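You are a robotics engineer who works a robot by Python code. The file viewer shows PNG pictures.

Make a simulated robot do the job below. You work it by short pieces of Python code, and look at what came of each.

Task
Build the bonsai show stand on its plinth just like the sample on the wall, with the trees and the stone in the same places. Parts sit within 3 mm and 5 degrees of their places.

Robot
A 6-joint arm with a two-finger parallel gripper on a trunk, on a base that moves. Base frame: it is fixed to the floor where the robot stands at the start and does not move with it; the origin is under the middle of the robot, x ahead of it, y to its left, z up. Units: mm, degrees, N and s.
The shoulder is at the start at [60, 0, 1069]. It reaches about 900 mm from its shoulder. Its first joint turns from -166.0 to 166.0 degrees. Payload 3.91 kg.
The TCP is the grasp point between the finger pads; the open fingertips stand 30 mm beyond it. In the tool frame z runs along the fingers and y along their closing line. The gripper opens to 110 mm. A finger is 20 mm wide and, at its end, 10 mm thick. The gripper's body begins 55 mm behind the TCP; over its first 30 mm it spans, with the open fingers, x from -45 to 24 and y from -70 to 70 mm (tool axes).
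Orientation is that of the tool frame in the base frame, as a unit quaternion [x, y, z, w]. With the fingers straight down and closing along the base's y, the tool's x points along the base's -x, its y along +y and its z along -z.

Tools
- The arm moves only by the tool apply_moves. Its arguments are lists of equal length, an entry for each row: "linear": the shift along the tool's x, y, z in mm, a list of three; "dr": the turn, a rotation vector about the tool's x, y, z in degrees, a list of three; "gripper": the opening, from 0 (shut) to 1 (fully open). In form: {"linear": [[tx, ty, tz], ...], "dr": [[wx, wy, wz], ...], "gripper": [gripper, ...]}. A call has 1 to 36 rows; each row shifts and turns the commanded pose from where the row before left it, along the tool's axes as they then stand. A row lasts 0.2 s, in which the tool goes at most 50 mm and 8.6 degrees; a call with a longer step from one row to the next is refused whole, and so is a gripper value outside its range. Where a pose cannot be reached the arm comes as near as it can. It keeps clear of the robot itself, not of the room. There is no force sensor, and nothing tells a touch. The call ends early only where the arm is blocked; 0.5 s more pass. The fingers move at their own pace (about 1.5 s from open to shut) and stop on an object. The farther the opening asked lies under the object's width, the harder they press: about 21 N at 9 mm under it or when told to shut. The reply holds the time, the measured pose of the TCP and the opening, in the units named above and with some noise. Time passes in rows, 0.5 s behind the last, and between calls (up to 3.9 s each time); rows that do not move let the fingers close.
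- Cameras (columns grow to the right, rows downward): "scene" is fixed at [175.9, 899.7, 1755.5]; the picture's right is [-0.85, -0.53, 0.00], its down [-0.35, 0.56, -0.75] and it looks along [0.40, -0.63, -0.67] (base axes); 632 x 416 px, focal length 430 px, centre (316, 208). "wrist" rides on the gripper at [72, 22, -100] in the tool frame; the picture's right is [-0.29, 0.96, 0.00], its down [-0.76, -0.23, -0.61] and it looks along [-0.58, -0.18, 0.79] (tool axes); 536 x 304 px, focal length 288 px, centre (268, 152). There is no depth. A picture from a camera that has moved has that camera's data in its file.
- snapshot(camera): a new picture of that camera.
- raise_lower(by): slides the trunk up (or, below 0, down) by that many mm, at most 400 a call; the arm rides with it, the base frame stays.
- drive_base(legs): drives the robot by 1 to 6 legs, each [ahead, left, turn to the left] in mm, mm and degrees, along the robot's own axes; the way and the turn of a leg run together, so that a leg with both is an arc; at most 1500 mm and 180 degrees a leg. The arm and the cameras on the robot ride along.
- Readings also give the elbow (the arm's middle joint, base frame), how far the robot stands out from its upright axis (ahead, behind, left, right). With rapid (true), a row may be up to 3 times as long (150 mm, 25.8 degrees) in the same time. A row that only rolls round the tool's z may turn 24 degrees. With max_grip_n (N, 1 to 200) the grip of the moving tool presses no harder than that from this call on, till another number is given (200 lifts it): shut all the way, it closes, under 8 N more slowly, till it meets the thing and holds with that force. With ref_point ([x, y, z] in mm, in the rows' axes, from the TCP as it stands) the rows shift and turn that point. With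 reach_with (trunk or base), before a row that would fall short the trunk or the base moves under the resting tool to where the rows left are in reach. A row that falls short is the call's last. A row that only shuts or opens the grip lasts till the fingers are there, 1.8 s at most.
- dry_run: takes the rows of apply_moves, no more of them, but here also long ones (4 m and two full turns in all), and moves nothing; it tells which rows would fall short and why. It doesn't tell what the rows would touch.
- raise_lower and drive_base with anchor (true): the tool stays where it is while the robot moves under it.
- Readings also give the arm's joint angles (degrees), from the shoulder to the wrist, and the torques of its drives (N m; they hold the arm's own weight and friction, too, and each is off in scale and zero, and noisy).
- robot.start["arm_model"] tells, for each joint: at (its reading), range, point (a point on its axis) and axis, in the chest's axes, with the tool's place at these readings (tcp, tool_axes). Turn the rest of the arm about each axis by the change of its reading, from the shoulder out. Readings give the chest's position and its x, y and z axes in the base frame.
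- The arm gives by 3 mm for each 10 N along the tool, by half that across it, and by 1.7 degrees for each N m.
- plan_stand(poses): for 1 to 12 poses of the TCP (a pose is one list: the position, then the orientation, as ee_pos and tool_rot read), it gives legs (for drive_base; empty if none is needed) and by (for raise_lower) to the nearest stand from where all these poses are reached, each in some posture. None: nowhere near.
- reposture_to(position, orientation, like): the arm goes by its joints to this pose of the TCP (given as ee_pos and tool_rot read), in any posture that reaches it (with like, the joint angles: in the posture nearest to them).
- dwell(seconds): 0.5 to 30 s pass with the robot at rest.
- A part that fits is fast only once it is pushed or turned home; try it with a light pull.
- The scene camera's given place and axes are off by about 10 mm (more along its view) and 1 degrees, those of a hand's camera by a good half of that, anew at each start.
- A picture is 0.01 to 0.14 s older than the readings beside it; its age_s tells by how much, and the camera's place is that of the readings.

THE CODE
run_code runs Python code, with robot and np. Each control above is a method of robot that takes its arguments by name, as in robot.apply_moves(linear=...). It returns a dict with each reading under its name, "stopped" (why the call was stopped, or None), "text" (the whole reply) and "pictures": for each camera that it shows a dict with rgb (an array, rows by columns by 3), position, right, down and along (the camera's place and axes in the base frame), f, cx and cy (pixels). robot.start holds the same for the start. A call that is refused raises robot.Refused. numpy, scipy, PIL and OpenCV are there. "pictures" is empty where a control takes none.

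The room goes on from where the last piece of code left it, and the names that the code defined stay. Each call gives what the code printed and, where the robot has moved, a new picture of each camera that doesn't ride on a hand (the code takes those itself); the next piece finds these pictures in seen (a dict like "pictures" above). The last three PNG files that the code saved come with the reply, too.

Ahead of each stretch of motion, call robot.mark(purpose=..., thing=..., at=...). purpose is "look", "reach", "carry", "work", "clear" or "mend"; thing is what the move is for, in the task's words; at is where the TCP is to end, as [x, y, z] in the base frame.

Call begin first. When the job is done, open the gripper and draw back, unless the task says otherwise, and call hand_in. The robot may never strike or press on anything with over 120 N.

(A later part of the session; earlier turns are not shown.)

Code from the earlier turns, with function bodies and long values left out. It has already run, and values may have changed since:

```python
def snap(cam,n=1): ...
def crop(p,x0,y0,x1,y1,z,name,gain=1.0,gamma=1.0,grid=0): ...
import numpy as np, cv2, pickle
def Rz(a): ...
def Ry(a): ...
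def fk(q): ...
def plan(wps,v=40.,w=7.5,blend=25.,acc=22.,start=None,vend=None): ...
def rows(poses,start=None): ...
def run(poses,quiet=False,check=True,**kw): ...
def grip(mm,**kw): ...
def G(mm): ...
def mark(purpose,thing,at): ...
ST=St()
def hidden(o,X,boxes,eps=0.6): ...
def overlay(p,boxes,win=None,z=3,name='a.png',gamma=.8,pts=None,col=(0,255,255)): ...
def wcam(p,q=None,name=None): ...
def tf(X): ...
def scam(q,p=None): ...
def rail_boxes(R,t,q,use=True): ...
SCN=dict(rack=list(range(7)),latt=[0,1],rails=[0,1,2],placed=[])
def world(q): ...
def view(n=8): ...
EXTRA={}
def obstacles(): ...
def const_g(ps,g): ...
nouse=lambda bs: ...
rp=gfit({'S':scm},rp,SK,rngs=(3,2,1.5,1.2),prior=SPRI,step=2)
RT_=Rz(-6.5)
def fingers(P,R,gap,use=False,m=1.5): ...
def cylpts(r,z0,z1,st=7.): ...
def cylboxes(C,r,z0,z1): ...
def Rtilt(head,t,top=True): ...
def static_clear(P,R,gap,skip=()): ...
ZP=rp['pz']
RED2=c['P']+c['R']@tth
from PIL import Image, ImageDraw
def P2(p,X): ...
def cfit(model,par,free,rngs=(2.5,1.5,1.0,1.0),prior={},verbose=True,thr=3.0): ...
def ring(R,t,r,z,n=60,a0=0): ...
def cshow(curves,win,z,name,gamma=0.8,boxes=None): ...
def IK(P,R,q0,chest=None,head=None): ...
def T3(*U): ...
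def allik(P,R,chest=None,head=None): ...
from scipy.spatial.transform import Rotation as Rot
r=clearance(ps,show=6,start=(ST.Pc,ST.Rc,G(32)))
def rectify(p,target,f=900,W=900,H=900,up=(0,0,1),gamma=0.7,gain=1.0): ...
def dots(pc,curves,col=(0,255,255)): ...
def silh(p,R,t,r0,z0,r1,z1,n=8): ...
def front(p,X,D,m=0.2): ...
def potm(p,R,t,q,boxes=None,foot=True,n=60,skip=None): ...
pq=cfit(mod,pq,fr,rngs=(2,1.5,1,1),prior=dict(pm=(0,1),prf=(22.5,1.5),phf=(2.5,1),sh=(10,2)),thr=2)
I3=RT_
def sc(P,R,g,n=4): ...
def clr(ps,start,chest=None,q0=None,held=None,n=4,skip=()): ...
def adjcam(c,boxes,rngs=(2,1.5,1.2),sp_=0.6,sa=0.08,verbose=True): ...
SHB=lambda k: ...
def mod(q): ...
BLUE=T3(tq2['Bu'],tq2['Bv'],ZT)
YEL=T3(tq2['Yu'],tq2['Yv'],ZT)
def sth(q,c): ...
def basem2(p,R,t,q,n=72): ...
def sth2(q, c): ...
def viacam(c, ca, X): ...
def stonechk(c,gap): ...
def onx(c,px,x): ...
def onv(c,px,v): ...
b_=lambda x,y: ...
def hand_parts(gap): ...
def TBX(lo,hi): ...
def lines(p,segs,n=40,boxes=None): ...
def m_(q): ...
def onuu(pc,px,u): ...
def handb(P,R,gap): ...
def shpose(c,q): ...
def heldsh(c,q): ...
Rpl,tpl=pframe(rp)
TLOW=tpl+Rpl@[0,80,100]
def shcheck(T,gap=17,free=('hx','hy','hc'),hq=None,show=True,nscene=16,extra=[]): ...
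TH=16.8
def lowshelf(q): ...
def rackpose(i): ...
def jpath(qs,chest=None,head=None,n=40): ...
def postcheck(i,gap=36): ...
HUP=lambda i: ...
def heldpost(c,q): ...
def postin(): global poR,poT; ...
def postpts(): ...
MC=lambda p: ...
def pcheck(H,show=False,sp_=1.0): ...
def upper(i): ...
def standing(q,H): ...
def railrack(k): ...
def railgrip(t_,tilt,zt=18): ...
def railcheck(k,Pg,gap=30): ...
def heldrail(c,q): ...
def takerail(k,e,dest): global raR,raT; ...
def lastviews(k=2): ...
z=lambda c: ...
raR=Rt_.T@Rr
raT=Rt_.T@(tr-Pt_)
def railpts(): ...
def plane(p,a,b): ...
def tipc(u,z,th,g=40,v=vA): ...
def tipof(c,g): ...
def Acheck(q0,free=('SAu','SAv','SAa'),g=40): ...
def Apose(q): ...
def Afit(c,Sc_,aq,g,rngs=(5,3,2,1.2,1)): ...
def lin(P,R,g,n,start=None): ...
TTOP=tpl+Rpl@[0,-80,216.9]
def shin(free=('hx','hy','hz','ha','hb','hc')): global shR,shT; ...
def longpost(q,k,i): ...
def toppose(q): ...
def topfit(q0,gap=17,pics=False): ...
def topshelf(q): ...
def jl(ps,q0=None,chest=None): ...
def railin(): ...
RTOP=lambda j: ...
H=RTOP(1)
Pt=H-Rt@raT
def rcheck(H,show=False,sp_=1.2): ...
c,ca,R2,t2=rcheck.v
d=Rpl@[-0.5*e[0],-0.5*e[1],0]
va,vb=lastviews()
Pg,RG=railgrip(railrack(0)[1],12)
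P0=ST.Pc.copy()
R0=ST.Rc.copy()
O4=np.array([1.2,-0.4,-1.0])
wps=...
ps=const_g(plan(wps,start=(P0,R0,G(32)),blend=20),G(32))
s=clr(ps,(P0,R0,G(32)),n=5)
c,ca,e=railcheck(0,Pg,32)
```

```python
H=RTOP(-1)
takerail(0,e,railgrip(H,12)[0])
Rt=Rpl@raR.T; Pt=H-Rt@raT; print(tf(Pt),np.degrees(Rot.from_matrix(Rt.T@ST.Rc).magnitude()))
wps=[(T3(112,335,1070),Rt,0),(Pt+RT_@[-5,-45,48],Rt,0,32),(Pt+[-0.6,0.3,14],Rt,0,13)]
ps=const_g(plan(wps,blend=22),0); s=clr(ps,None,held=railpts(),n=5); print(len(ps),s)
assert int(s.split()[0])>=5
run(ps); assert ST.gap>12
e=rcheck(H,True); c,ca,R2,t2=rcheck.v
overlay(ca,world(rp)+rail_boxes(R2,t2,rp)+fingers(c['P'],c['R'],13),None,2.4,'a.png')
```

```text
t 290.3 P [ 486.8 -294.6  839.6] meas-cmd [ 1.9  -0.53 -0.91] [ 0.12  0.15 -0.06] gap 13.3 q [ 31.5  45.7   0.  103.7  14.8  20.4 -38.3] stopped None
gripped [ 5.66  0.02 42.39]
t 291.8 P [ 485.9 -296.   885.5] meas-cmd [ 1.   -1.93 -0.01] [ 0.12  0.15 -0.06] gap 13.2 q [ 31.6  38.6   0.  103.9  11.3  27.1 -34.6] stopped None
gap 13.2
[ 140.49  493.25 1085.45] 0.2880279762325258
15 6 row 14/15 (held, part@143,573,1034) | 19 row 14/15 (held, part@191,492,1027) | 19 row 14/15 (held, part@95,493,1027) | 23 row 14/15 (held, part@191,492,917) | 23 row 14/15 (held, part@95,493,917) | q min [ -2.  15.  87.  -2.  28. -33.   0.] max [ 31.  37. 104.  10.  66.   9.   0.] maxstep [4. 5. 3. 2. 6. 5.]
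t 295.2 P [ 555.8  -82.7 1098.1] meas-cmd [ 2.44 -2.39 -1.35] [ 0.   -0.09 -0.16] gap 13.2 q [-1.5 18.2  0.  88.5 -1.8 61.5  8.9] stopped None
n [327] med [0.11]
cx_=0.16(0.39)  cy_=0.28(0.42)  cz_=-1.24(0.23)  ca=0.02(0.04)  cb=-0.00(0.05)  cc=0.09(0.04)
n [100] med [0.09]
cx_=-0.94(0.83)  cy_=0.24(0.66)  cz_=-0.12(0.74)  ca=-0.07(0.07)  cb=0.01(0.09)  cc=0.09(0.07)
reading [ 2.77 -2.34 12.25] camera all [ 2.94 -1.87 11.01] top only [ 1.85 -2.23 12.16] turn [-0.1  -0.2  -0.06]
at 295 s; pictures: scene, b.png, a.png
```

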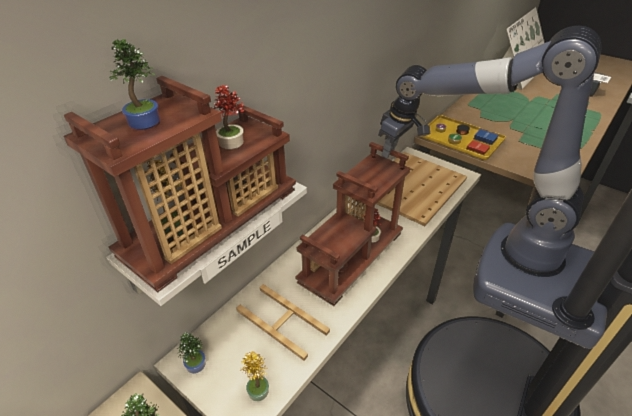

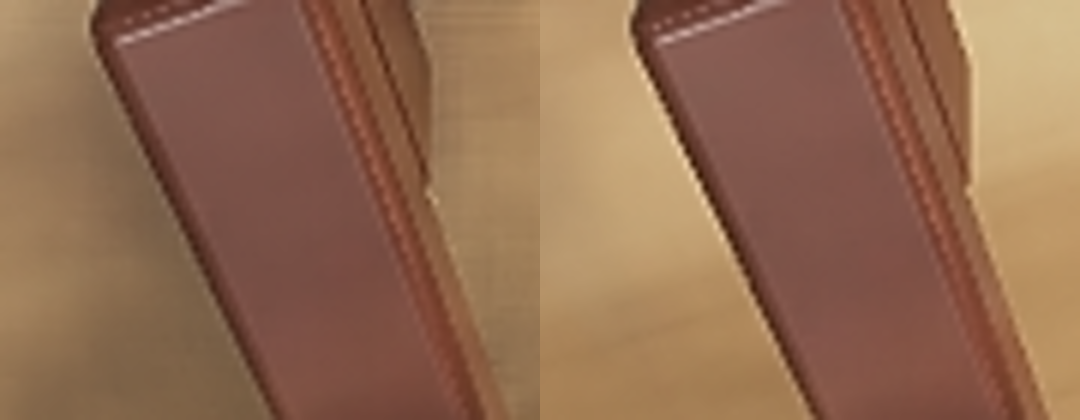

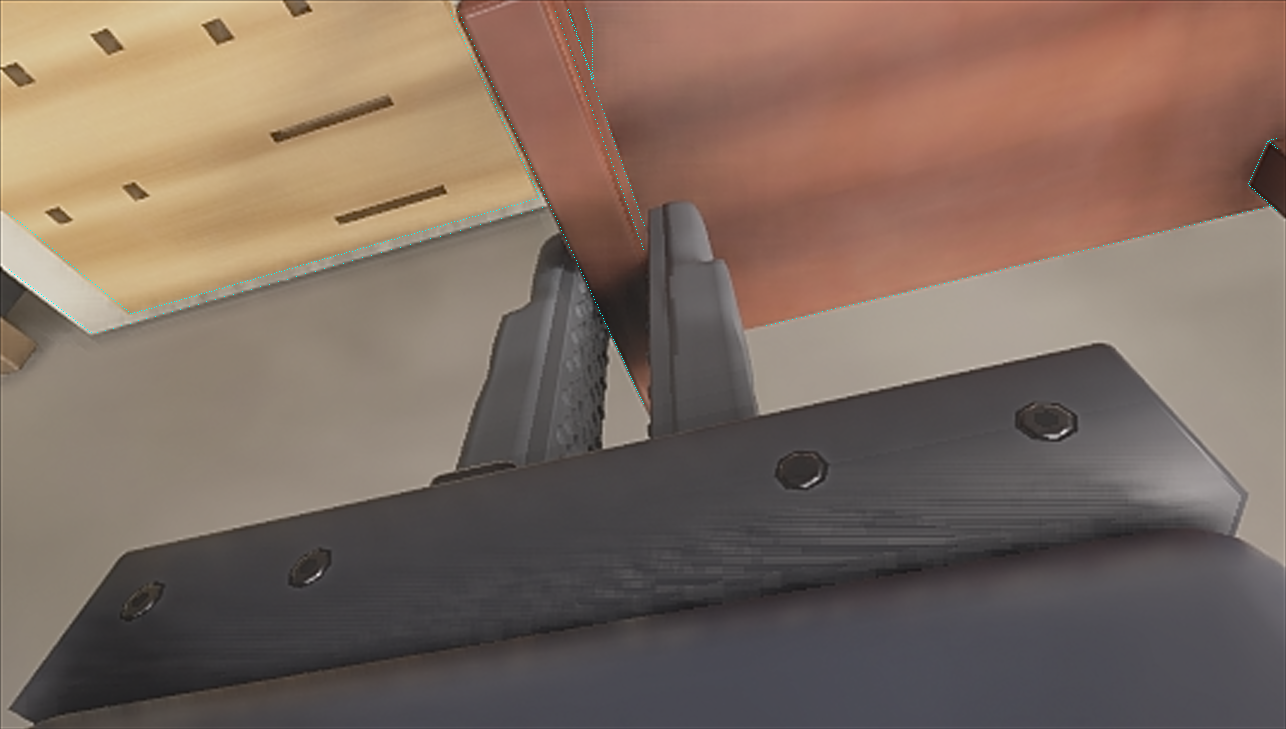

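```python
mark('work','rail',Pt)
run([(ST.Pc+Rpl@[-0.75*e[0],-0.6*e[1],-0.5],ST.Rc,0)])
e=rcheck(H)
if np.hypot(e[0],e[1])<1.1:
    d=Rpl@[-0.4*e[0],-0.4*e[1],0]
    run(const_g(plan([(ST.Pc+d+[0,0,-2],ST.Rc,0,3),(ST.Pc+d+[0,0,-e[2]-1.2],ST.Rc,0,3.5)],blend=1),0))
    e=rcheck(H); print(ST.last['joint torques'])
```

```text
t 295.7 P [ 555.3  -81.3 1098.5] meas-cmd [ 3.59 -2.42 -0.45] [ 0.   -0.09 -0.16] gap 13.2 q [-1.8 18.   0.  88.7 -1.8 61.5  9.1] stopped None
reading [ 1.41 -0.52 12.37] camera all [ 0.78 -0.34 11.98] top only [ 0.34 -0.56 12.5 ] turn [-0.08 -0.18 -0.07]
t 296.9 P [ 553.1  -78.8 1087. ] meas-cmd [ 1.59 -0.12  1.49] [ 0.   -0.09 -0.16] gap 13.2 q [-1.9 18.5  0.  90.1 -1.9 59.5  9.3] stopped None
reading [-0.57  0.85  1.19] camera all [ 0.44 -0.21  0.38] top only [-0.01 -0.04  0.86] turn [-0.03 -0.15  0.02]
[-0.42, -8.72, 0.57, -4.46, 0.04, 0.04, 0.01]
at 297 s; pictures: scene
```

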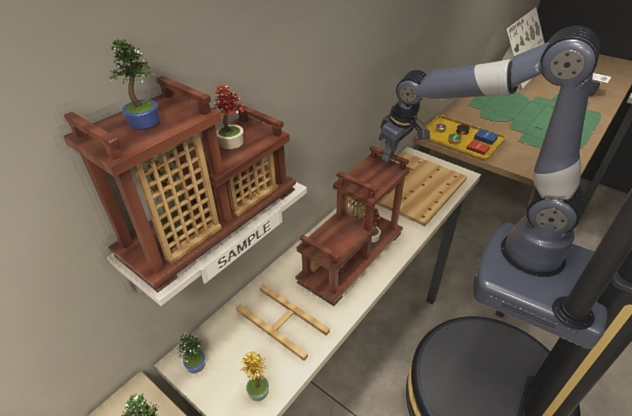

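```python
SCN['placed'].append(lambda q:rail_boxes(Rpl,RTOP(-1),q))
def treegrip(C,h,t=52,zt=17,hh=22):
    R=Rtilt(h,t,False); return C+[0,0,hh]-zt*R[:,2],R
print(RED2,tf(RED2))
RED=np.r_[RED2[:2],ZP]
TRED=TLOW+[0,0,TH-0.2]; TYEL=tpl+Rpl@[-8,-80,0]; TBLU=TTOP+[0,0,TH]
print(tf(TRED),tf(TYEL),tf(TBLU))
neg=lambda P,R,ch=None:[s for s in allik(P,R,ch,None if ch is None else 0) if s[5]<0]
for t in(50,55,60):
    print('t',t)
    for nm,C in(('red pick',RED),('red pre',RED+RT_@[-95,0,12]),('red out high',RED+RT_@[-100,110,135]),('red place',TRED)):
        P,R=treegrip(C,0,t); s=neg(P,R); print('  ',nm,s,sc(P,R,66,4))
for ch in[(80,120,1068.5),(95,230,1068.5)]:
    print(ch)
    for nm,C,h,t in(('yel pick',YEL,15,60),('yel mid',T3(-10,850,830),5,60),('yel place',TYEL,0,60),('blue pick',BLUE,40,52),('blue mid',T3(20,850,1070),25,52),('blue place',TBLU,10,52),('blue place',TBLU,0,52)):
        P,R=treegrip(C,h,t); print('  ',nm,neg(P,R,ch),sc(P,R,66,3))
```

```text
[549.15  -0.8  809.09] [126.81 572.03 809.09]
[144.08 733.34 925.69] [135.74 573.35 809.09] [ 143.74  573.34 1042.79]
t 50
   red pick [[-22, 53, 0, 120, 32, -44, -5]] [(6, 'finger', 'part@143,653,802'), (7, 'finger', 'redpot'), (11, 'body', 'part@144,733,917'), (13, 'body', 'redcrown')]
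   red pre [[-35, 51, 0, 133, 39, -54, 4]] [(41, 'finger', 'part@143,653,802'), (47, 'finger', 'part@95,493,917'), (48, 'finger', 'table'), (49, 'finger', 'part@95,653,858')]
   red out high [[-52, 26, 0, 121, 91, -41, -45]] [(44, 'finger', 'part@95,653,975'), (53, 'finger', 'part@144,733,917'), (69, 'finger', 'part@143,573,1034'), (70, 'finger', 'part@95,653,858')]
   red place [[-41, 40, 0, 101, 92, -35, -57]] [(6, 'finger', 'part@144,733,917'), (8, 'body', 'part@143,573,1034'), (18, 'body', 'part@95,653,975'), (22, 'body', 'part@95,653,1027')]
t 55
   red pick [[-23, 56, 0, 120, 31, -52, -2]] [(6, 'finger', 'part@143,653,802'), (7, 'finger', 'redpot'), (16, 'body', 'part@144,733,917'), (17, 'body', 'part@95,493,917')]
   red pre [[-37, 56, 0, 134, 40, -62, 7]] [(41, 'finger', 'part@143,653,802'), (47, 'finger', 'part@95,493,917'), (48, 'finger', 'table'), (49, 'finger', 'part@95,653,858')]
   red out high [[-54, 28, 0, 123, 84, -46, -36]] [(44, 'finger', 'part@95,653,975'), (53, 'finger', 'part@144,733,917'), (69, 'finger', 'part@143,573,1034'), (69, 'finger', 'part@95,653,858')]
   red place [[-43, 41, 0, 102, 82, -39, -46]] [(6, 'finger', 'part@144,733,917'), (9, 'body', 'part@143,573,1034'), (18, 'body', 'part@95,653,975'), (22, 'finger', 'part@95,653,975')]
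t 60
   red pick [[-24, 60, 0, 121, 31, -60, 0]] [(7, 'finger', 'part@143,653,802'), (7, 'finger', 'redpot'), (20, 'body', 'part@95,493,917'), (22, 'finger', 'part@95,493,917')]
   red pre [[-39, 61, 0, 133, 41, -70, 11]] [(40, 'finger', 'part@143,653,802'), (47, 'finger', 'part@95,493,917'), (49, 'finger', 'table'), (49, 'finger', 'part@95,653,858')]
   red out high [[-56, 31, 0, 124, 79, -51, -29]] [(44, 'finger', 'part@95,653,975'), (52, 'finger', 'part@144,733,917'), (68, 'finger', 'part@143,573,1034'), (69, 'finger', 'part@95,653,858')]
   red place [[-44, 43, 0, 103, 75, -44, -38]] [(7, 'finger', 'part@144,733,917'), (14, 'body', 'part@143,573,1034'), (18, 'body', 'part@95,653,975'), (22, 'finger', 'part@95,653,975')]
(80, 120, 1068.5)
   yel pick [[-61, 71, 0, 79, 74, -46, -34]] [(4, 'finger', 'yelpot'), (6, 'finger', 'table'), (13, 'body', 'yelcrown')]
   yel mid [[-57, 57, 0, 132, 55, -65, 8]] [(49, 'finger', 'battens'), (58, 'finger', 'table'), (78, 'finger', 'part@96,813,858')]
   yel place [[23, 60, 0, 124, -16, -64, -1]] [(6, 'finger', 'redpot'), (7, 'finger', 'part@143,653,802'), (15, 'body', 'redcrown')]
   blue pick [[-40, 77, 0, 54, 65, -6, -61]] [(-8, 'wrist', 'yelcrown'), (3, 'finger', 'bluepot'), (4, 'body', 'bluecrown')]
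   blue mid [[-34, -6, 0, 127, 124, -14, -115]] [(118, 'finger', 'wallshelf'), (126, 'finger', 'part@144,813,951'), (138, 'finger', 'part@96,813,936')]
   blue place [[28, 11, 0, 117, -100, -24, 80]] [(6, 'finger', 'part@143,573,1034'), (18, 'body', 'part@143,493,1068'), (22, 'finger', 'part@143,493,1068')]
   blue place [[22, 9, 0, 119, -94, -12, 84]] [(6, 'finger', 'part@143,573,1034'), (26, 'finger', 'part@143,493,1068'), (26, 'finger', 'part@143,653,1068')]
(95, 230, 1068.5)
   yel pick [[-55, 66, 0, 100, 55, -51, -14]] [(4, 'finger', 'yelpot'), (6, 'finger', 'table'), (13, 'body', 'yelcrown')]
   yel mid [[-34, 69, 0, 145, 30, -89, 19]] [(49, 'finger', 'battens'), (58, 'finger', 'table'), (78, 'finger', 'part@96,813,858')]
   yel place [[45, 59, 0, 115, -40, -56, 4]] [(6, 'finger', 'redpot'), (7, 'finger', 'part@143,653,802'), (15, 'body', 'redcrown')]
   blue pick [[-32, 69, 0, 74, -4, -15, 3]] [(-8, 'wrist', 'yelcrown'), (3, 'finger', 'bluepot'), (4, 'body', 'bluecrown')]
   blue mid [[-1, -16, 0, 134, -130, -18, 120]] [(118, 'finger', 'wallshelf'), (126, 'finger', 'part@144,813,951'), (138, 'finger', 'part@96,813,936')]
   blue place [[46, 18, 0, 108, -108, -39, 77]] [(6, 'finger', 'part@143,573,1034'), (18, 'body', 'part@143,493,1068'), (22, 'finger', 'part@143,493,1068')]
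   blue place [[42, 15, 0, 112, -103, -28, 81]] [(6, 'finger', 'part@143,573,1034'), (26, 'finger', 'part@143,493,1068'), (26, 'finger', 'part@143,653,1068')]
at 297 s; pictures: none, as the robot has not moved
```

```python
Pg,RTR=treegrip(RED,0,60)
Ppre=Pg+RT_@[-85,0,22]
P0=ST.Pc.copy(); R0=ST.Rc.copy()
Pm=T3(20,497,1090); Rm=Rtilt(0,18,False)
wps=[(P0-38*R0[:,2],R0,G(32),20),(T3(60,495,1122),Rm,G(32)),(Pm,Rm,G(32),25)]
ps=plan(wps,start=(P0,R0,G(32)),blend=18); ps=const_g(ps[:3],G(32))+const_g(ps[3:],G(68)); print(len(ps),clr(ps,(P0,R0,G(32)),n=4))
qa=IK(Pm,Rm,ST.q)[0]; qb=IK(Ppre,RTR,[-35,55,0,133,40,-65,10])[0]; print(qa,qb)
for k in np.linspace(0,1,11):
    P,R=jpath([qa+(qb-qa)*k])[0]; print(np.round(tf(P)),np.round(RT_.T@R[:,2],2),sc(P,R,68,2))
print(Rot.from_matrix(RTR).as_quat())
```

```text
7 8 row 0/7 (finger, part@143,493,1068) | 15 row 0/7 (finger, part@143,573,1034) | 29 row 2/7 (finger, part@95,493,1053) | 33 row 0/7 (finger, part@191,493,1053) | q min [-7. -2. 89. -5. 52.  9.  0.] max [ -2.  17. 113.  -2.  64.  16.   0.] maxstep [2. 7. 9. 1. 4. 2.]
[ -7.13  -2.45   0.   112.83  -5.33  52.23  16.42] [-36.87  57.49   0.   133.23  40.04 -67.99   7.95]
[  20.  495. 1090.] [ 0.31 -0.   -0.95] [(45, 'finger', 'part@143,573,1034'), (50, 'finger', 'part@143,493,1068')]
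[  40.  532. 1056.] [ 0.35  0.09 -0.93] [(17, 'finger', 'part@143,573,1034'), (25, 'finger', 'part@95,493,917')]
[  53.  564. 1023.] [ 0.39  0.17 -0.9 ] [(15, 'finger', 'part@143,573,1034'), (25, 'body', 'part@143,493,1068')]
[ 61. 590. 991.] [ 0.44  0.22 -0.87] [(9, 'finger', 'part@95,653,975'), (17, 'body', 'part@143,573,1034')]
[ 65. 609. 961.] [ 0.49  0.25 -0.83] [(1, 'finger', 'part@95,653,975'), (10, 'finger', 'redcrown')]
[ 65. 619. 933.] [ 0.55  0.25 -0.8 ] [(-4, 'finger', 'part@144,733,917'), (1, 'finger', 'part@95,653,975')]
[ 62. 621. 908.] [ 0.61  0.22 -0.76] [(0, 'finger', 'part@144,733,917'), (0, 'finger', 'part@95,653,858')]
[ 56. 615. 887.] [ 0.68  0.18 -0.72] [(4, 'finger', 'part@95,653,858'), (15, 'finger', 'part@144,733,917')]
[ 49. 604. 871.] [ 0.74  0.11 -0.66] [(10, 'finger', 'part@95,653,858'), (28, 'finger', 'redpot')]
[ 39. 588. 863.] [ 0.81  0.05 -0.59] [(22, 'finger', 'part@95,653,858'), (29, 'finger', 'part@143,653,802')]
[ 28. 570. 862.] [ 0.87 -0.01 -0.5 ] [(37, 'finger', 'part@95,493,917'), (38, 'finger', 'part@143,653,802')]
[ 0.05  0.86 -0.03  0.5 ]
at 297 s; pictures: none, as the robot has not moved
```

```python
OB=obstacles(); 
def jclear(qa,qb,gap=68,n=9):
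    m=1e9
    for k in np.linspace(0,1,n):
        P,R=jpath([qa+(qb-qa)*k])[0]; m=min(m,static_clear(P,R,gap)[0][0])
    return m
res=[]
for um,zm,tm in[(10,1080,30),(-10,1080,25),(0,1050,35),(-20,1040,35)]:
  for un,vn,zn in[(10,565,865),(-5,555,880),(5,540,880),(-15,560,900)]:
    Pm=T3(um,490,zm); Rm=Rtilt(5,tm,False); Pn=T3(un,vn,zn)
    qa,ea=IK(Pm,Rm,[-5,0,0,115,0,40,10]); qb,eb=IK(Pn,RTR,[-35,55,0,133,40,-65,10])
    print((um,zm,tm),(un,vn,zn),np.round(qa).astype(int).tolist(),np.round(qb).astype(int).tolist(),round(jclear(qa,qb)))
```

```text
(10, 1080, 30) (10, 565, 865) [-6, -9, 0, 123, -7, 36, 12] [-39, 58, 0, 136, 41, -70, 11] 10
(10, 1080, 30) (-5, 555, 880) [-6, -9, 0, 123, -7, 36, 12] [-40, 56, 0, 140, 42, -71, 12] 23
(10, 1080, 30) (5, 540, 880) [-6, -9, 0, 123, -7, 36, 12] [-34, 56, 0, 140, 36, -73, 11] 16
(10, 1080, 30) (-15, 560, 900) [-6, -9, 0, 123, -7, 36, 12] [-44, 50, 0, 142, 46, -68, 10] 26
(-10, 1080, 25) (10, 565, 865) [-7, -11, 0, 123, -5, 43, 11] [-39, 58, 0, 136, 41, -70, 11] 15
(-10, 1080, 25) (-5, 555, 880) [-7, -11, 0, 123, -5, 43, 11] [-40, 56, 0, 140, 42, -71, 12] 29
(-10, 1080, 25) (5, 540, 880) [-7, -11, 0, 123, -5, 43, 11] [-34, 56, 0, 140, 36, -73, 11] 20
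(-10, 1080, 25) (-15, 560, 900) [-7, -11, 0, 123, -5, 43, 11] [-44, 50, 0, 142, 46, -68, 10] 42
(0, 1050, 35) (10, 565, 865) [-7, -9, 0, 131, -13, 24, 19] [-39, 58, 0, 136, 41, -70, 11] 21
(0, 1050, 35) (-5, 555, 880) [-7, -9, 0, 131, -13, 24, 19] [-40, 56, 0, 140, 42, -71, 12] 36
(0, 1050, 35) (5, 540, 880) [-7, -9, 0, 131, -13, 24, 19] [-34, 56, 0, 140, 36, -73, 11] 28
(0, 1050, 35) (-15, 560, 900) [-7, -9, 0, 131, -13, 24, 19] [-44, 50, 0, 142, 46, -68, 10] 47
(-20, 1040, 35) (10, 565, 865) [-9, -11, 0, 135, -16, 23, 24] [-39, 58, 0, 136, 41, -70, 11] 31
(-20, 1040, 35) (-5, 555, 880) [-9, -11, 0, 135, -16, 23, 24] [-40, 56, 0, 140, 42, -71, 12] 45
(-20, 1040, 35) (5, 540, 880) [-9, -11, 0, 135, -16, 23, 24] [-34, 56, 0, 140, 36, -73, 11] 38
(-20, 1040, 35) (-15, 560, 900) [-9, -11, 0, 135, -16, 23, 24] [-44, 50, 0, 142, 46, -68, 10] 57
at 297 s; pictures: none, as the robot has not moved
```

```python
from scipy.interpolate import PchipInterpolator
def FK(q,chest=None,head=None):
    ch=ST.chest if chest is None else np.array(chest,float); h=ST.head if head is None else head
    P,R=fk(np.array(q,float))[:2]; return ch+Rz(SG*h)@P,Rz(SG*h)@R
for SG in(1,-1):
    P,R=FK(IK(Pg,RTR,[-24,60,0,121,31,-60,0])[0]); print(SG,P-Pg)
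    if np.linalg.norm(P-Pg)<0.05: break
def jplan(vias,gs,q0,start,vmax,chest=None,head=None,w=7.5,dq=11,acc=16):
    # vias: (P,R,qguess); smooth joint curve through them, cut into rows
    Q=[IK(start[0],start[1],q0,chest,head)[0]]
    for P,R,qg in vias:
        q,e_=IK(P,R,Q[-1] if qg is None else qg,chest,head); assert e_<0.5,(tf(P),e_); Q.append(q)
    Q=np.array(Q); s=np.r_[0,np.cumsum(np.linalg.norm(np.diff(Q,axis=0),axis=1)**0.75)]
    f=PchipInterpolator(s,Q,axis=0); ss=np.linspace(0,s[-1],1200); qs=f(ss); PR=[FK(q,chest,head) for q in qs]
    dp=np.array([np.linalg.norm(PR[i+1][0]-PR[i][0]) for i in range(len(PR)-1)]); dr=np.array([np.degrees(Rot.from_matrix(PR[i][1].T@PR[i+1][1]).magnitude()) for i in range(len(PR)-1)])
    vm=np.interp(ss[1:],s,[vmax[0]]+list(vmax)); cum=np.cumsum(dp)
    vm=np.minimum(vm,np.minimum(np.sqrt(2*acc*cum)+3,np.sqrt(2*acc*(cum[-1]-cum))+4))
    dt=np.maximum(np.maximum(dp/vm,dr/w),np.abs(np.diff(qs,axis=0)).max(1)/dq); T=np.r_[0,np.cumsum(dt)]; n=int(np.ceil(T[-1]))
    si=np.interp(np.arange(1,n+1)*T[-1]/n,T,ss); jplan.q=f(si)
    return [FK(q,chest,head)+(gs[min(np.searchsorted(s,x),len(s)-1)-1],) for q,x in zip(jplan.q,si)]
P0=ST.Pc.copy(); R0=ST.Rc.copy()
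vias=[(P0-36*R0[:,2],R0,None),(T3(55,492,1115),Rtilt(2,22,False),None),(T3(0,490,1045),Rtilt(5,36,False),None),(T3(-5,555,885),RTR,[-40,56,0,140,42,-71,12]),(Pg+RT_@[-62,0,12]-[1,-0.8,-0.5],RTR,None)]
ps=jplan(vias,[G(32),G(68),G(68),G(68),G(68)],ST.q,(P0,R0),[20,40,40,36,20])
print(len(ps)); print(np.round(jplan.q[:,[0,1,3,4,5,6]]).astype(int).tolist()); print(np.round([tf(p[0]) for p in ps]).astype(int).tolist())
print(min((static_clear(p[0],p[1],p[2]*110)[0][0],i,static_clear(p[0],p[1],p[2]*110)[0][1:]) for i,p in enumerate(ps) if i>2))
rw=rows(ps,(P0,R0,G(32))); print(type(rw)); r=robot.dry_run(**rw) if isinstance(rw,dict) else None; print(r['text'] if r else rw)
```

```text
1 [ 0.  0. -0.]
21
[[-2, 17, 89, -2, 63, 9], [-2, 16, 88, -2, 65, 9], [-3, 11, 90, -2, 64, 10], [-3, 6, 97, -3, 59, 10], [-4, 0, 106, -4, 53, 11], [-5, -4, 115, -7, 45, 14], [-6, -6, 124, -11, 36, 18], [-7, -8, 131, -15, 25, 21], [-9, -8, 133, -14, 16, 22], [-11, -4, 135, -11, 5, 21], [-15, 1, 136, -5, -6, 21], [-18, 7, 137, 1, -16, 20], [-22, 14, 138, 8, -27, 19], [-27, 22, 139, 16, -38, 18], [-31, 30, 139, 24, -49, 17], [-35, 40, 140, 33, -59, 15], [-39, 48, 140, 39, -67, 13], [-40, 54, 140, 42, -70, 11], [-37, 57, 136, 40, -69, 9], [-35, 58, 132, 38, -68, 7], [-33, 59, 130, 37, -67, 6]]
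[[136, 495, 1101], [131, 495, 1120], [118, 495, 1136], [90, 494, 1135], [60, 492, 1120], [34, 487, 1092], [10, 480, 1063], [-2, 484, 1045], [6, 503, 1046], [14, 531, 1041], [20, 560, 1032], [24, 583, 1018], [26, 598, 1000], [26, 604, 978], [23, 600, 953], [15, 587, 927], [5, 570, 906], [-5, 554, 883], [16, 562, 866], [36, 569, 857], [49, 573, 852]]
(np.float64(19.71481884389904), 20, ('finger', 'part@143,653,802'))
Traceback (most recent call last):
  File "code196", line 26, in <module>
    rw=rows(ps,(P0,R0,G(32))); print(type(rw)); r=robot.dry_run(**rw) if isinstance(rw,dict) else None; print(r['text'] if r else rw)
ValueError: too many values to unpack (expected 2)
at 297 s; pictures: none, as the robot has not moved
```

```python
vias=[(P0-36*R0[:,2],R0,None),(T3(55,497,1115),Rtilt(6,22,False),None),(T3(8,512,1050),Rtilt(14,36,False),None),(T3(2,545,945),Rtilt(14,52,False),[-25,25,0,140,20,-35,12]),(T3(15,565,875),Rtilt(4,59,False),None),(Pg+RT_@[-62,0,12]-[1,-0.8,-0.5],RTR,None)]
ps=jplan(vias,[G(32)]+[G(68)]*5,ST.q,(P0,R0),[20,40,40,40,32,20])
print(len(ps)); print(np.round(jplan.q[:,[0,1,3,4,5,6]]).astype(int).tolist()); print(np.round([tf(p[0]) for p in ps]).astype(int).tolist())
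print([int(static_clear(p[0],p[1],p[2]*110)[0][0]) for p in ps])
rw=rows(ps,(P0,R0)); print(type(rw),list(rw) if isinstance(rw,dict) else len(rw))
r=robot.dry_run(**rw) if isinstance(rw,dict) else robot.dry_run(linear=rw[0],dr=rw[1],gripper=rw[2]); print(r['text'])
```

```text
19
[[-2, 17, 89, -2, 63, 9], [-2, 16, 88, -2, 65, 9], [-3, 11, 90, -2, 64, 9], [-3, 5, 97, -2, 59, 8], [-4, 0, 106, -2, 53, 7], [-5, -3, 115, -2, 43, 5], [-6, -6, 124, -2, 32, 2], [-8, -7, 130, -1, 22, 1], [-9, -5, 134, 1, 11, 0], [-11, -1, 137, 2, 0, -1], [-13, 4, 140, 5, -11, -2], [-15, 11, 142, 8, -21, -2], [-17, 18, 144, 11, -32, -3], [-20, 26, 145, 15, -43, -3], [-25, 35, 144, 20, -54, 0], [-31, 46, 142, 27, -64, 5], [-35, 55, 137, 34, -69, 8], [-34, 58, 133, 36, -68, 7], [-33, 59, 130, 37, -67, 6]]
[[136, 495, 1101], [131, 495, 1120], [118, 496, 1136], [90, 496, 1135], [60, 497, 1120], [34, 500, 1090], [15, 504, 1065], [8, 511, 1051], [9, 521, 1040], [9, 530, 1023], [8, 537, 1004], [6, 542, 983], [3, 543, 964], [2, 545, 945], [5, 553, 927], [8, 563, 903], [16, 565, 873], [36, 570, 859], [49, 573, 852]]
[8, 16, 39, 38, 30, 27, 32, 35, 31, 35, 39, 41, 45, 46, 45, 47, 42, 30, 19]
<class 'dict'> ['linear', 'dr', 'gripper']
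would fall short: row 14 (row 14: the arm would meet the robot's body; short by 9.0 mm and 1.0 degrees; another posture of the arm reaches the last pose; with reach_with the robot looks for a place from which the rows are in reach)
at 297 s; pictures: scene
```

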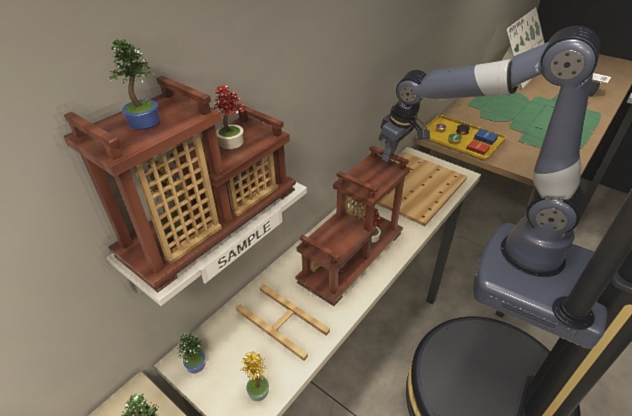

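```python
vias=[(P0-36*R0[:,2],R0,None),(T3(55,497,1115),Rtilt(6,22,False),None),(T3(10,517,1050),Rtilt(14,36,False),None),(T3(17,558,945),Rtilt(12,51,False),[-25,25,0,140,20,-35,12]),(T3(27,570,880),Rtilt(3,58,False),None),(Pg+RT_@[-62,0,12]-[1,-0.8,-0.5],RTR,None)]
ps=jplan(vias,[G(32)]+[G(68)]*5,ST.q,(P0,R0),[20,40,40,40,32,20])
print(len(ps)); print(np.round(jplan.q[:,[0,1,3,4,5,6]]).astype(int).tolist())
print([int(static_clear(p[0],p[1],p[2]*110)[0][0]) for p in ps],[round(p[2]*110) for p in ps])
r=robot.dry_run(**rows(ps,(P0,R0))); print(r['text'])
print({k:v for k,v in r.items() if k not in('pictures','text')})
```

```text
18
[[-2, 17, 89, -2, 63, 9], [-2, 16, 88, -2, 65, 9], [-3, 11, 90, -2, 64, 9], [-3, 5, 97, -2, 59, 8], [-4, 0, 106, -2, 53, 7], [-6, -3, 115, -3, 43, 6], [-7, -5, 123, -3, 33, 5], [-9, -6, 129, -3, 22, 4], [-11, -5, 132, -1, 11, 3], [-13, 0, 135, 2, 0, 0], [-15, 6, 138, 7, -10, -2], [-18, 13, 139, 13, -21, -4], [-21, 21, 141, 19, -32, -6], [-25, 29, 141, 24, -43, -6], [-30, 39, 139, 30, -54, -1], [-34, 49, 136, 34, -63, 4], [-33, 56, 132, 36, -66, 6], [-33, 59, 130, 37, -67, 6]]
[8, 16, 39, 39, 30, 26, 32, 34, 27, 27, 37, 39, 38, 36, 38, 39, 30, 19] [32, 32, 68, 68, 68, 68, 68, 68, 68, 68, 68, 68, 68, 68, 68, 68, 68, 68]
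every row is in reach
{'stopped': None, 'every row is in reach': ''}
at 297 s; pictures: scene
```

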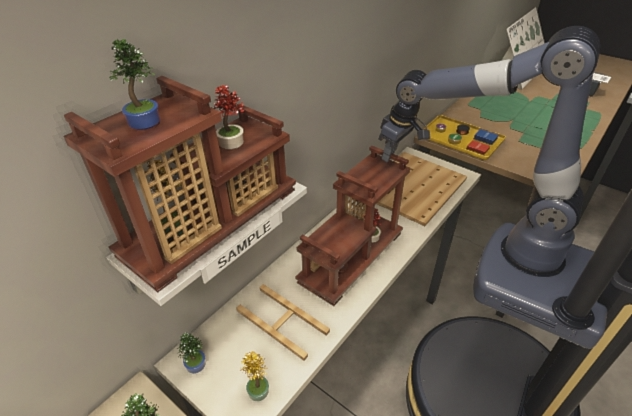

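```python
best=None
for dq in np.arange(9.0,11.1,0.1):
    p_=jplan(vias,[G(32)]+[G(68)]*5,ST.q,(P0,R0),[20,40,40,40,32,20],dq=dq); j6=jplan.q[:,5]; m=min(abs(j6).min(),abs((j6[1:]+j6[:-1])/2).min())
    if best is None or m>best[0]: best=(m,dq,p_)
print(best[:2]); ps=best[2]
mark('clear','rail',P0-36*R0[:,2])
grip(32)
mark('reach','red tree',Pg)
run(ps)
n=view(10); c=wcam(n)
crop(c,0,0,536,304,2.4,'a.png',gamma=0.75)
```

```text
(np.float64(1.3118281439250112), np.float64(9.0))
t 297.7 P [ 553.9  -80.2 1084.6] meas-cmd [ 2.39 -1.52 -0.91] [ 0.   -0.09 -0.16] gap 31.9 q [-1.9 18.6  0.  90.4 -2.  59.2  9.4] stopped None
t 302.1 P [475.1   7.6 850.5] meas-cmd [ 3.18 -1.09 -1.59] [ 0.26 -0.13  0.3 ] gap 67.9 q [-32.5  59.1   0.  129.5  36.1 -67.    6.3] stopped None
at 302 s; pictures: scene, a.png
```

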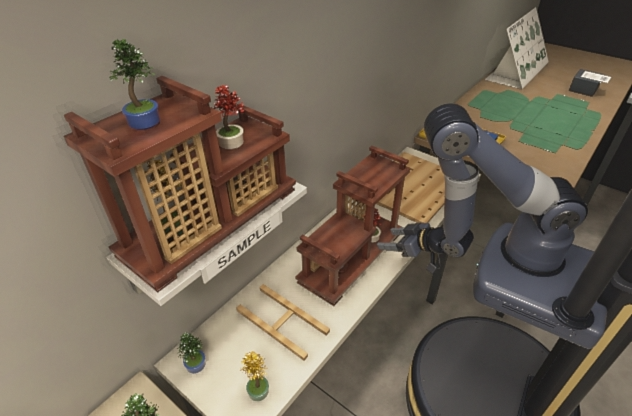

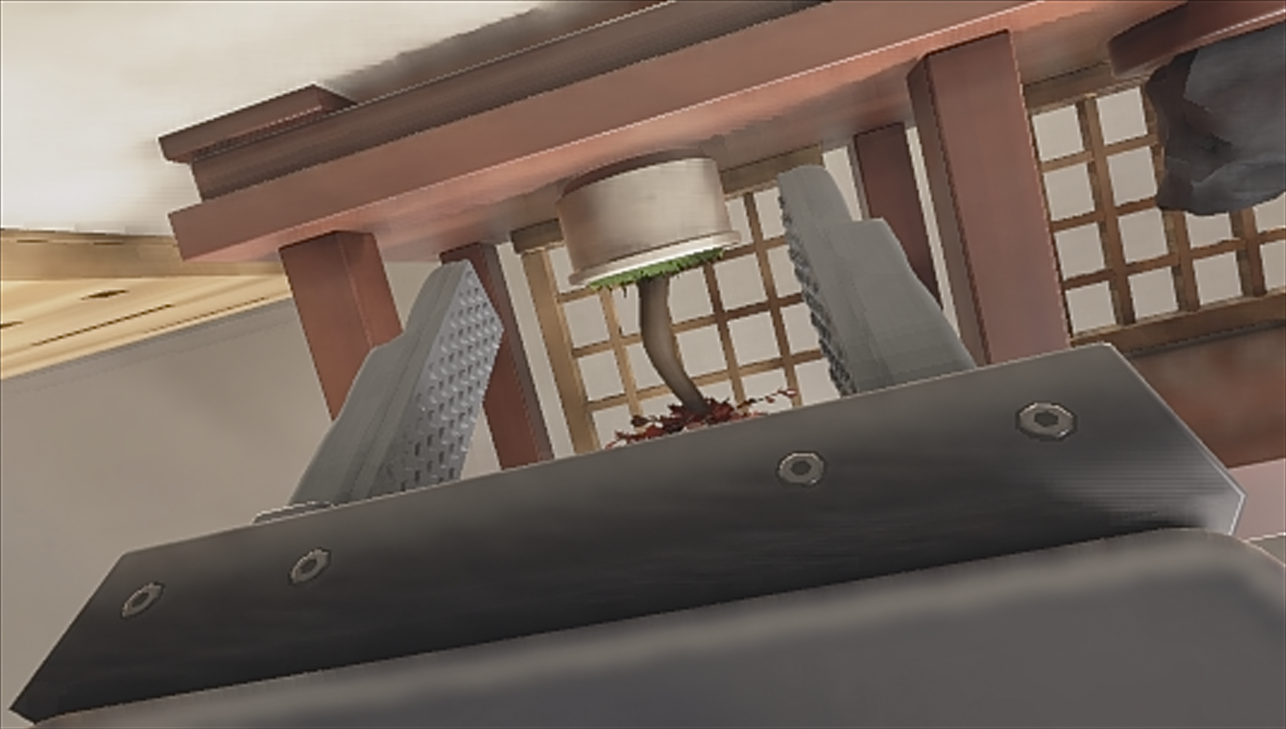

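```python
cR0=c
def treeocc(C,top=125,rc=30): return cylboxes(C,26,C[2],C[2]+29)+cylboxes(C,rc,C[2]+60,C[2]+top)+cylboxes(C,10,C[2]+29,C[2]+60)
caR=adjcam(c,world(rp)+fingers(c['P'],c['R'],68)+treeocc(RED)+EXTRA['stone'],sp_=1.0,sa=0.1)
print(RT_.T@(viacam(c,caR,c['P'])-c['P']))
PQ=dict(pq,prb=24.0,prw=24.3,phf=3.5,prt=25.9,ph=28.6,prf=22.5,pl0=25.0)
def pots(p,R,t,q,boxes=None,n=72,foot=True):
    out=[]; v=R.T@(p['position']-t)
    X,T,D=ring(R,t,q['prb'],q['phf'],n); out.append((X,T,front(p,X,D,0.3)))
    X,T,D=ring(R,t,q['prf'],0,n); out.append((X,T,front(p,X,D,0.45)&foot))
    X,T=silh(p,R,t,q['prb'],q['phf']+2,q['prw'],q['ph']-7,10); out.append((X,T,np.ones(len(X),bool)))
    X,T=silh(p,R,t,q['prt'],q['ph']-2.4,q['prt'],q['ph']-1.4,3); out.append((X,T,np.ones(len(X),bool)))
    X=np.vstack([a[0] for a in out]);T=np.vstack([a[1] for a in out]);vis=np.concatenate([a[2] for a in out])
    if boxes: vis=vis&~hidden(p['position'],X,boxes)
    return p,X,T,vis
Sn=scam(rp,snap('scene',20))
m_=lambda q:[pots(caR,I3,RED+RT_@[q['du'],q['dv'],0],q,fingers(c['P'],c['R'],68))]
rq=cfit(m_,dict(PQ,du=0,dv=0),['du','dv','prb','prw','prt','phf','prf'],rngs=(3,2,1.2,1),prior=dict(du=(0,1)))
pc=rectify(caR,RED+[0,0,18],f=3600,W=1300,H=800,gamma=0.7); Image.fromarray(dots(pc,m_(rq))).save('a.png')
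```

```text
n [647] med [0.25]
cx_=-0.05(0.08)  cy_=0.70(0.15)  cz_=-1.06(0.10)  ca=-0.09(0.01)  cb=-0.09(0.03)  cc=0.04(0.04)
[-0.12  0.8  -0.8 ]
n 75 med 0.08 du 0.23±0.75  dv 0.30±0.10  prb 23.89±0.13  prw 23.75±0.13  prt 25.78±0.13  phf 4.04±0.12  prf 19.06±0.62
at 302 s; pictures: a.png
```

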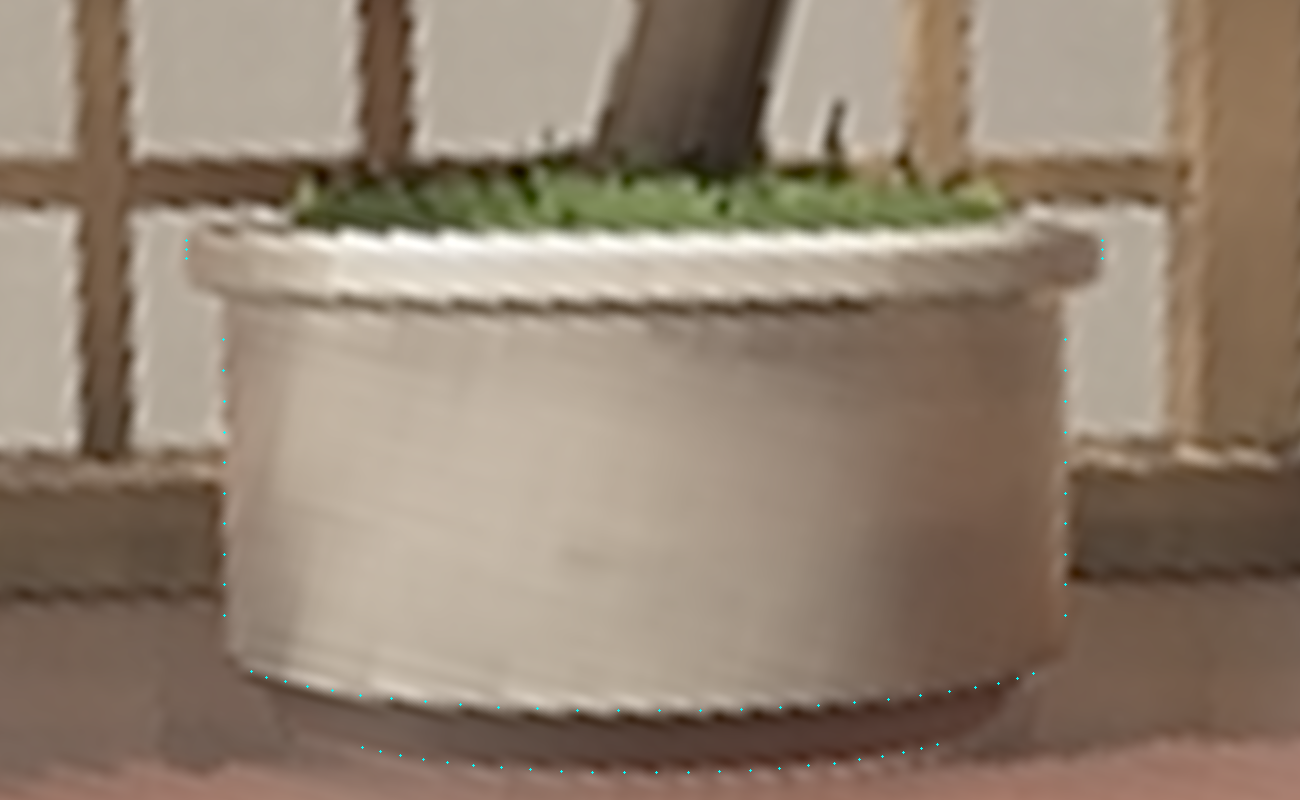

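```python
PQ.update(prb=24.0,prw=23.9,prt=25.9,phf=4.0,prf=19.5)
RED=RED+RT_@[0.2,0.3,0]; Pg,_=treegrip(RED,0,60)
d=Pg-viacam(c,caR,c['P']); print(RT_.T@d)
Pn=ST.Pc+d+RT_@[0.5,0,0]
ps=const_g(plan([(Pn+RT_@[-22,0,2.5],RTR,G(68),18),(Pn,RTR,G(68),10)],blend=8),G(68)); print(len(ps),clr(ps,None,n=5))
run(ps)
def potcheck(C,gap,top=125,extra=[],free=('du','dv'),show=True,ref=None):
    n=view(10); c=wcam(n); fb=fingers(c['P'],c['R'],gap)
    ca=adjcam(c,(world(rp) if ref is None else ref)+fb+treeocc(C,top)+EXTRA['stone']+extra,sp_=1.0,sa=0.1,verbose=False)
    m_=lambda q:[pots(ca,I3,C+RT_@[q['du'],q['dv'],q['dz']],q,fb)]
    q=cfit(m_,dict(PQ,du=0,dv=0,dz=0),list(free),rngs=(6,4,2,1.2,1),verbose=show)
    X=C+RT_@[q['du'],q['dv'],q['dz']]; Pv=viacam(c,ca,c['P']); Rv=MC(ca)@MC(c).T@c['R']
    print('pot - given',np.round(RT_.T@(X-C),2),' axis point in tool',np.round(Rv.T@(X+[0,0,22]-Pv),2),' cam-reading',np.round(RT_.T@(Pv-c['P']),2))
    potcheck.v=(c,ca,X,Pv,Rv); im=cshow(m_(q),(140,0,420,200),4,'a.png',gamma=0.7)
    return X,Pv,Rv
X,Pv,Rv=potcheck(RED,68)
```

```text
[ 59.56  -0.38 -10.16]
5 8 row 3/5 (finger, redpot) | 9 row 4/5 (finger, part@143,653,802) | 21 row 4/5 (body, part@144,733,917) | 22 row 4/5 (body, part@95,493,917) | 22 row 4/5 (finger, part@95,493,917) | q min [-31.  59. 121.  31. -66.   0.   0.] max [-25.  59. 128.  35. -60.   5.   0.] maxstep [3. 0. 2. 2. 2. 2.]
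t 303.5 P [533.4   0.8 841.9] meas-cmd [ 1.85 -0.71 -0.03] [0.27 0.03 0.3 ] gap 67.9 q [-24.2  59.4   0.  121.2  30.2 -60.5   0.7] stopped None
n 74 med 0.18 du -1.12±0.11  dv 0.09±0.04
pot - given [-1.12  0.09  0.  ]  axis point in tool [ 0.38  0.54 17.13]  cam-reading [-0.62 -0.19 -1.93]
at 304 s; pictures: scene, a.png
```

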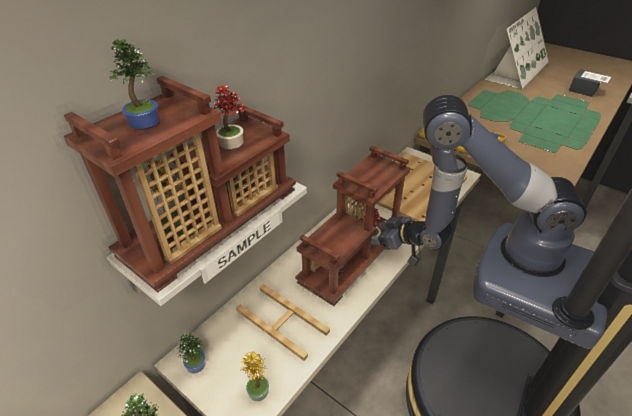

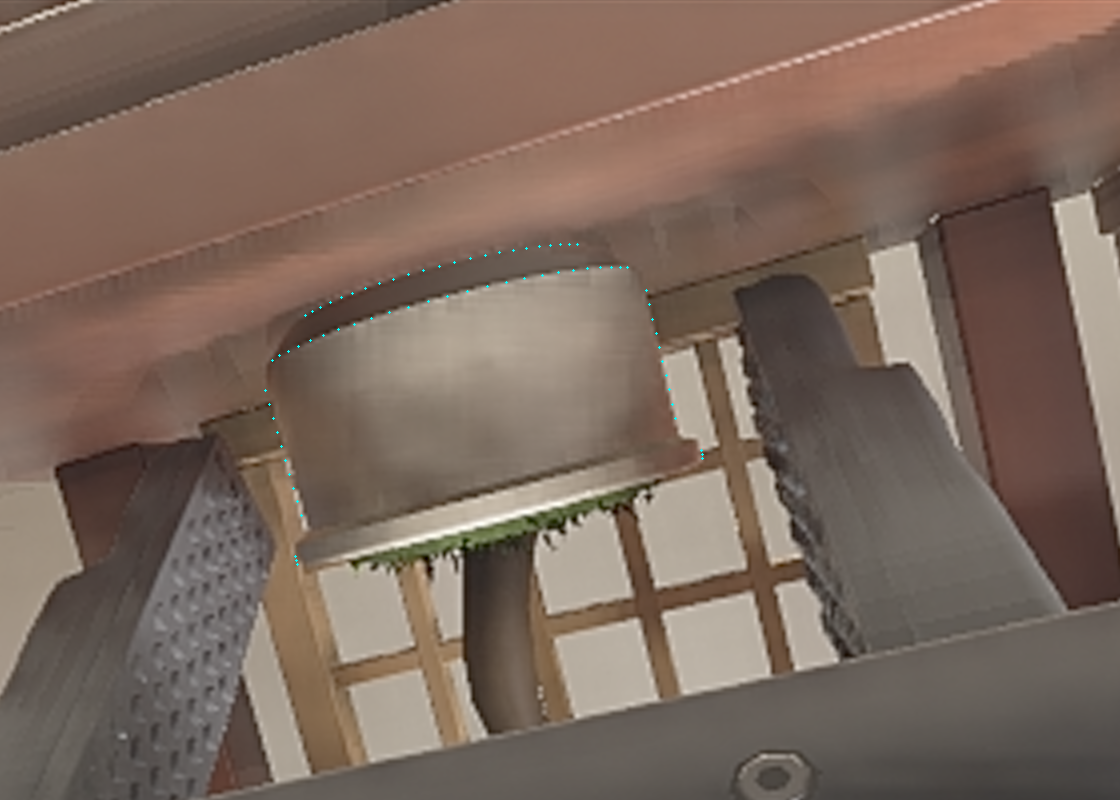

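```python
grip(0); assert 47<ST.gap<54
X,Pv,Rv=potcheck(RED,51); cT0=potcheck.v[0]
X=X+RT_@[0.5,0,0]   # mean of the size-based depth and the known set-down place
trT=Rv.T@(X-Pv); trR=Rv.T@I3; print(trT)
def treeP(top,rc): return np.vstack([cylpts(26,0,29),cylpts(12,29,60),cylpts(rc,60,top)])@trR.T+trT
del EXTRA['redpot'],EXTRA['redcrown']
Rh0=I3@trR.T
def tpose(C,h): 
    R=RT_@Rz(h)@RT_.T@Rh0; return C-R@trT,R
Pt,Rt=tpose(TRED,-5); print(tf(Pt))
P0=ST.Pc.copy()
wps=[(P0+[0,0,9],Rh0,0,8),(P0+RT_@[-55,0,22],Rh0,0,26),(T3(12,590,905),Rh0,0,32),(T3(8,715,975),Rt,0,32),(Pt+RT_@[-45,4,22],Rt,0,28),(Pt+RT_@[-1.5,0.5,8.5],Rt,0,12)]
ps=const_g(plan(wps,blend=18,acc=14),0); print(len(ps),clr(ps,None,held=treeP(120,29),n=8)); print(jl(ps))
```

```text
t 304.6 P [533.    0.9 842.4] meas-cmd [ 1.45 -0.61  0.47] [ 0.18 -0.13 -0.01] gap 50.5 q [-24.4  59.3   0.  121.2  30.7 -60.5   0.6] stopped None
n 74 med 0.18 du -1.53±0.10  dv -0.60±0.04
pot - given [-1.53 -0.6   0.  ]  axis point in tool [ 0.81 -0.17 17.47]  cam-reading [ 0.1  -0.29 -1.3 ]
[19.67 -0.26 28.8 ]
[128.88 734.81 957.05]
18 3 row 0/18 (held, part@143,653,802) | 9 row 17/18 (held, part@144,733,917) | 11 row 0/18 (finger, part@143,653,802) | 16 row 17/18 (body, part@143,573,1034) | 16 row 17/18 (finger, part@144,733,917) | 17 row 0/18 (body, part@144,733,917) | 22 row 0/18 (body, part@95,493,917) | 23 row 17/18 (body, part@144,813,951) | q min [-59.  35. 101.  31. -65. -42.   0.] max [-24.  58. 135.  89. -47.   4.   0.] maxstep [ 6.  5.  5. 10.  4.  8.]
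[[-24, 122, 31, -60, 0], [-25, 123, 32, -61, 1], [-28, 127, 34, -63, 2], [-32, 130, 37, -65, 4], [-38, 133, 42, -64, 4], [-44, 135, 50, -61, 1], [-49, 132, 60, -57, -6], [-53, 128, 69, -55, -14], [-56, 124, 78, -54, -22], [-59, 119, 86, -55, -30], [-59, 115, 89, -55, -35], [-55, 111, 88, -53, -38], [-52, 108, 88, -51, -40], [-51, 106, 87, -50, -42], [-49, 104, 86, -49, -42], [-48, 103, 85, -49, -42], [-46, 102, 84, -48, -42], [-46, 101, 83, -47, -42]]
at 305 s; pictures: scene, a.png
```

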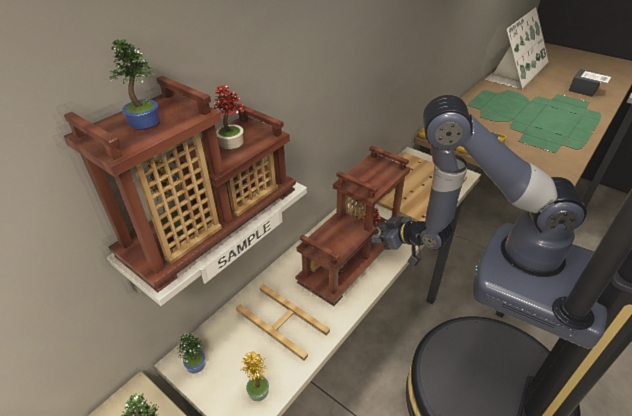

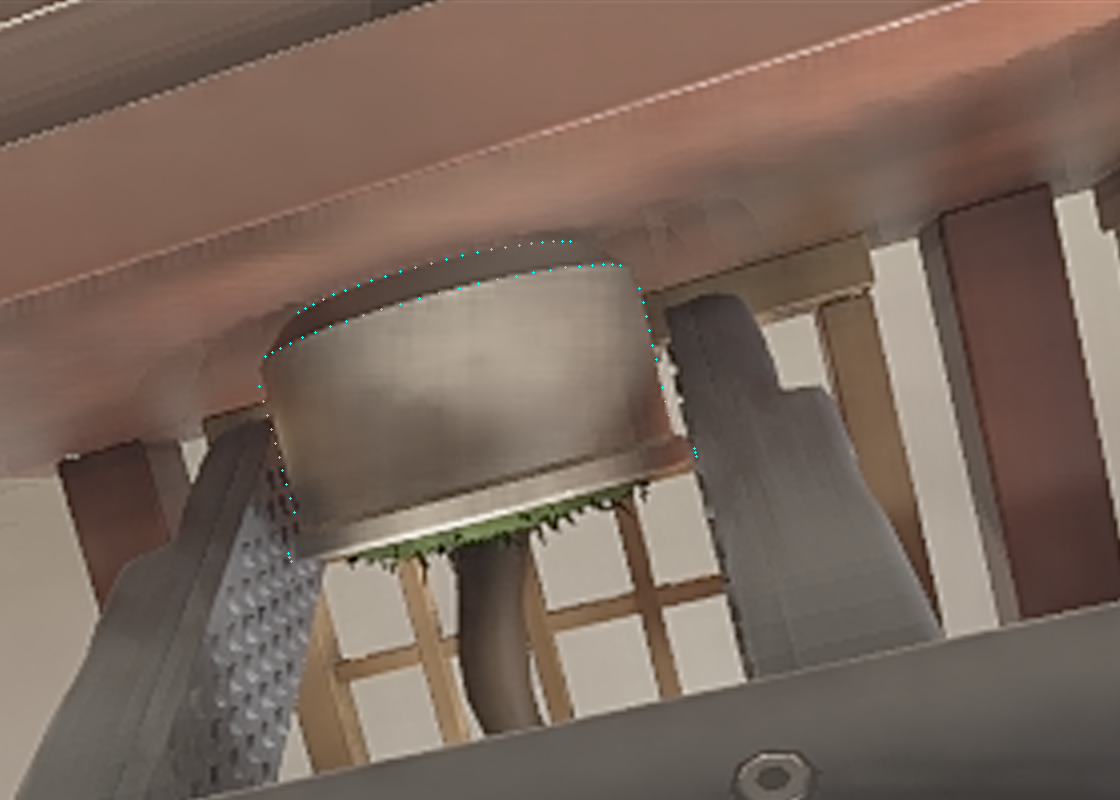

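```python
mark('carry','red tree',Pt)
run(ps); assert 47<ST.gap<54
def heldpot(C,top=125,gap=51,scene=True,ref=None):
    n=view(10); c=wcam(n); fb=fingers(c['P'],c['R'],gap); X0_=c['P']+c['R']@trT; R0_=c['R']@trR
    ca=adjcam(c,(world(rp) if ref is None else ref)+fb+treeocc(X0_,top)+EXTRA['stone'],sp_=1.0,sa=0.1,verbose=False)
    # has it moved in the hand?
    def pose(q):
        R=R0_@Ry(q['b']); return R,X0_+R0_@[q['du'],q['dv'],q['dz']+26]-R@[0,0,26]
    m_=lambda q:[pots(c,*pose(q),q,fb)]
    q=cfit(m_,dict(PQ,du=0,dv=0,dz=0,b=0),['du','dv','dz'],rngs=(3,2,1.2,1))
    cshow(m_(q),(140,0,420,200),4,'a.png',gamma=0.7)
    e=Rpl.T@(viacam(c,ca,X0_)-C); Rv=MC(ca)@MC(c).T@R0_
    print('pot - target: reading',np.round(Rpl.T@(X0_-C),2),'camera',np.round(e,2),'lean %.2f'%np.degrees(np.arccos(Rv[2,2])))
    if scene:
        Sn=scam(rp,snap('scene',20)); hb=handb(c['P'],c['R'],gap); W=world(rp)
        Sb=adjcam(Sn,W+hb+treeocc(X0_,top),rngs=(1.5,1.2,1),sp_=1.0,sa=0.03,verbose=False)
        ms=lambda q:[potm(Sb,I3,C+Rpl@[q['du'],q['dv'],e[2]],q,hb+W+treeocc(X0_,top)[6:],foot=False)]
        try:
            qs=cfit(ms,dict(pq,du=e[0],dv=e[1]),['du','dv'],rngs=(1.5,1,1))
            x,y=P2(Sb,X0_)[0]; cshow(ms(qs),(int(x)-40,int(y)-55,int(x)+40,int(y)+25),9,'b.png')
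        except Exception as ex: print('scene fit failed',ex)
    heldpot.v=(c,ca); return e
e=heldpot(TRED)
```

```text
t 308.8 P [568.7 159.4 964.9] meas-cmd [ 0.79 -2.   -0.65] [ 0.32 -0.    0.18] gap 50.3 q [-45.3  42.5   0.  101.6  82.2 -46.8 -41.3] stopped None
n 74 med 0.14 du 1.23±0.20  dv 0.00±0.05  dz -0.28±0.04
pot - target: reading [-0.14 -0.88  8.09] camera [-0.95 -0.6   6.87] lean 0.45
n 18 med 0.10 du 1.71±0.53  dv -0.97±0.68
at 309 s; pictures: scene, a.png, b.png
```

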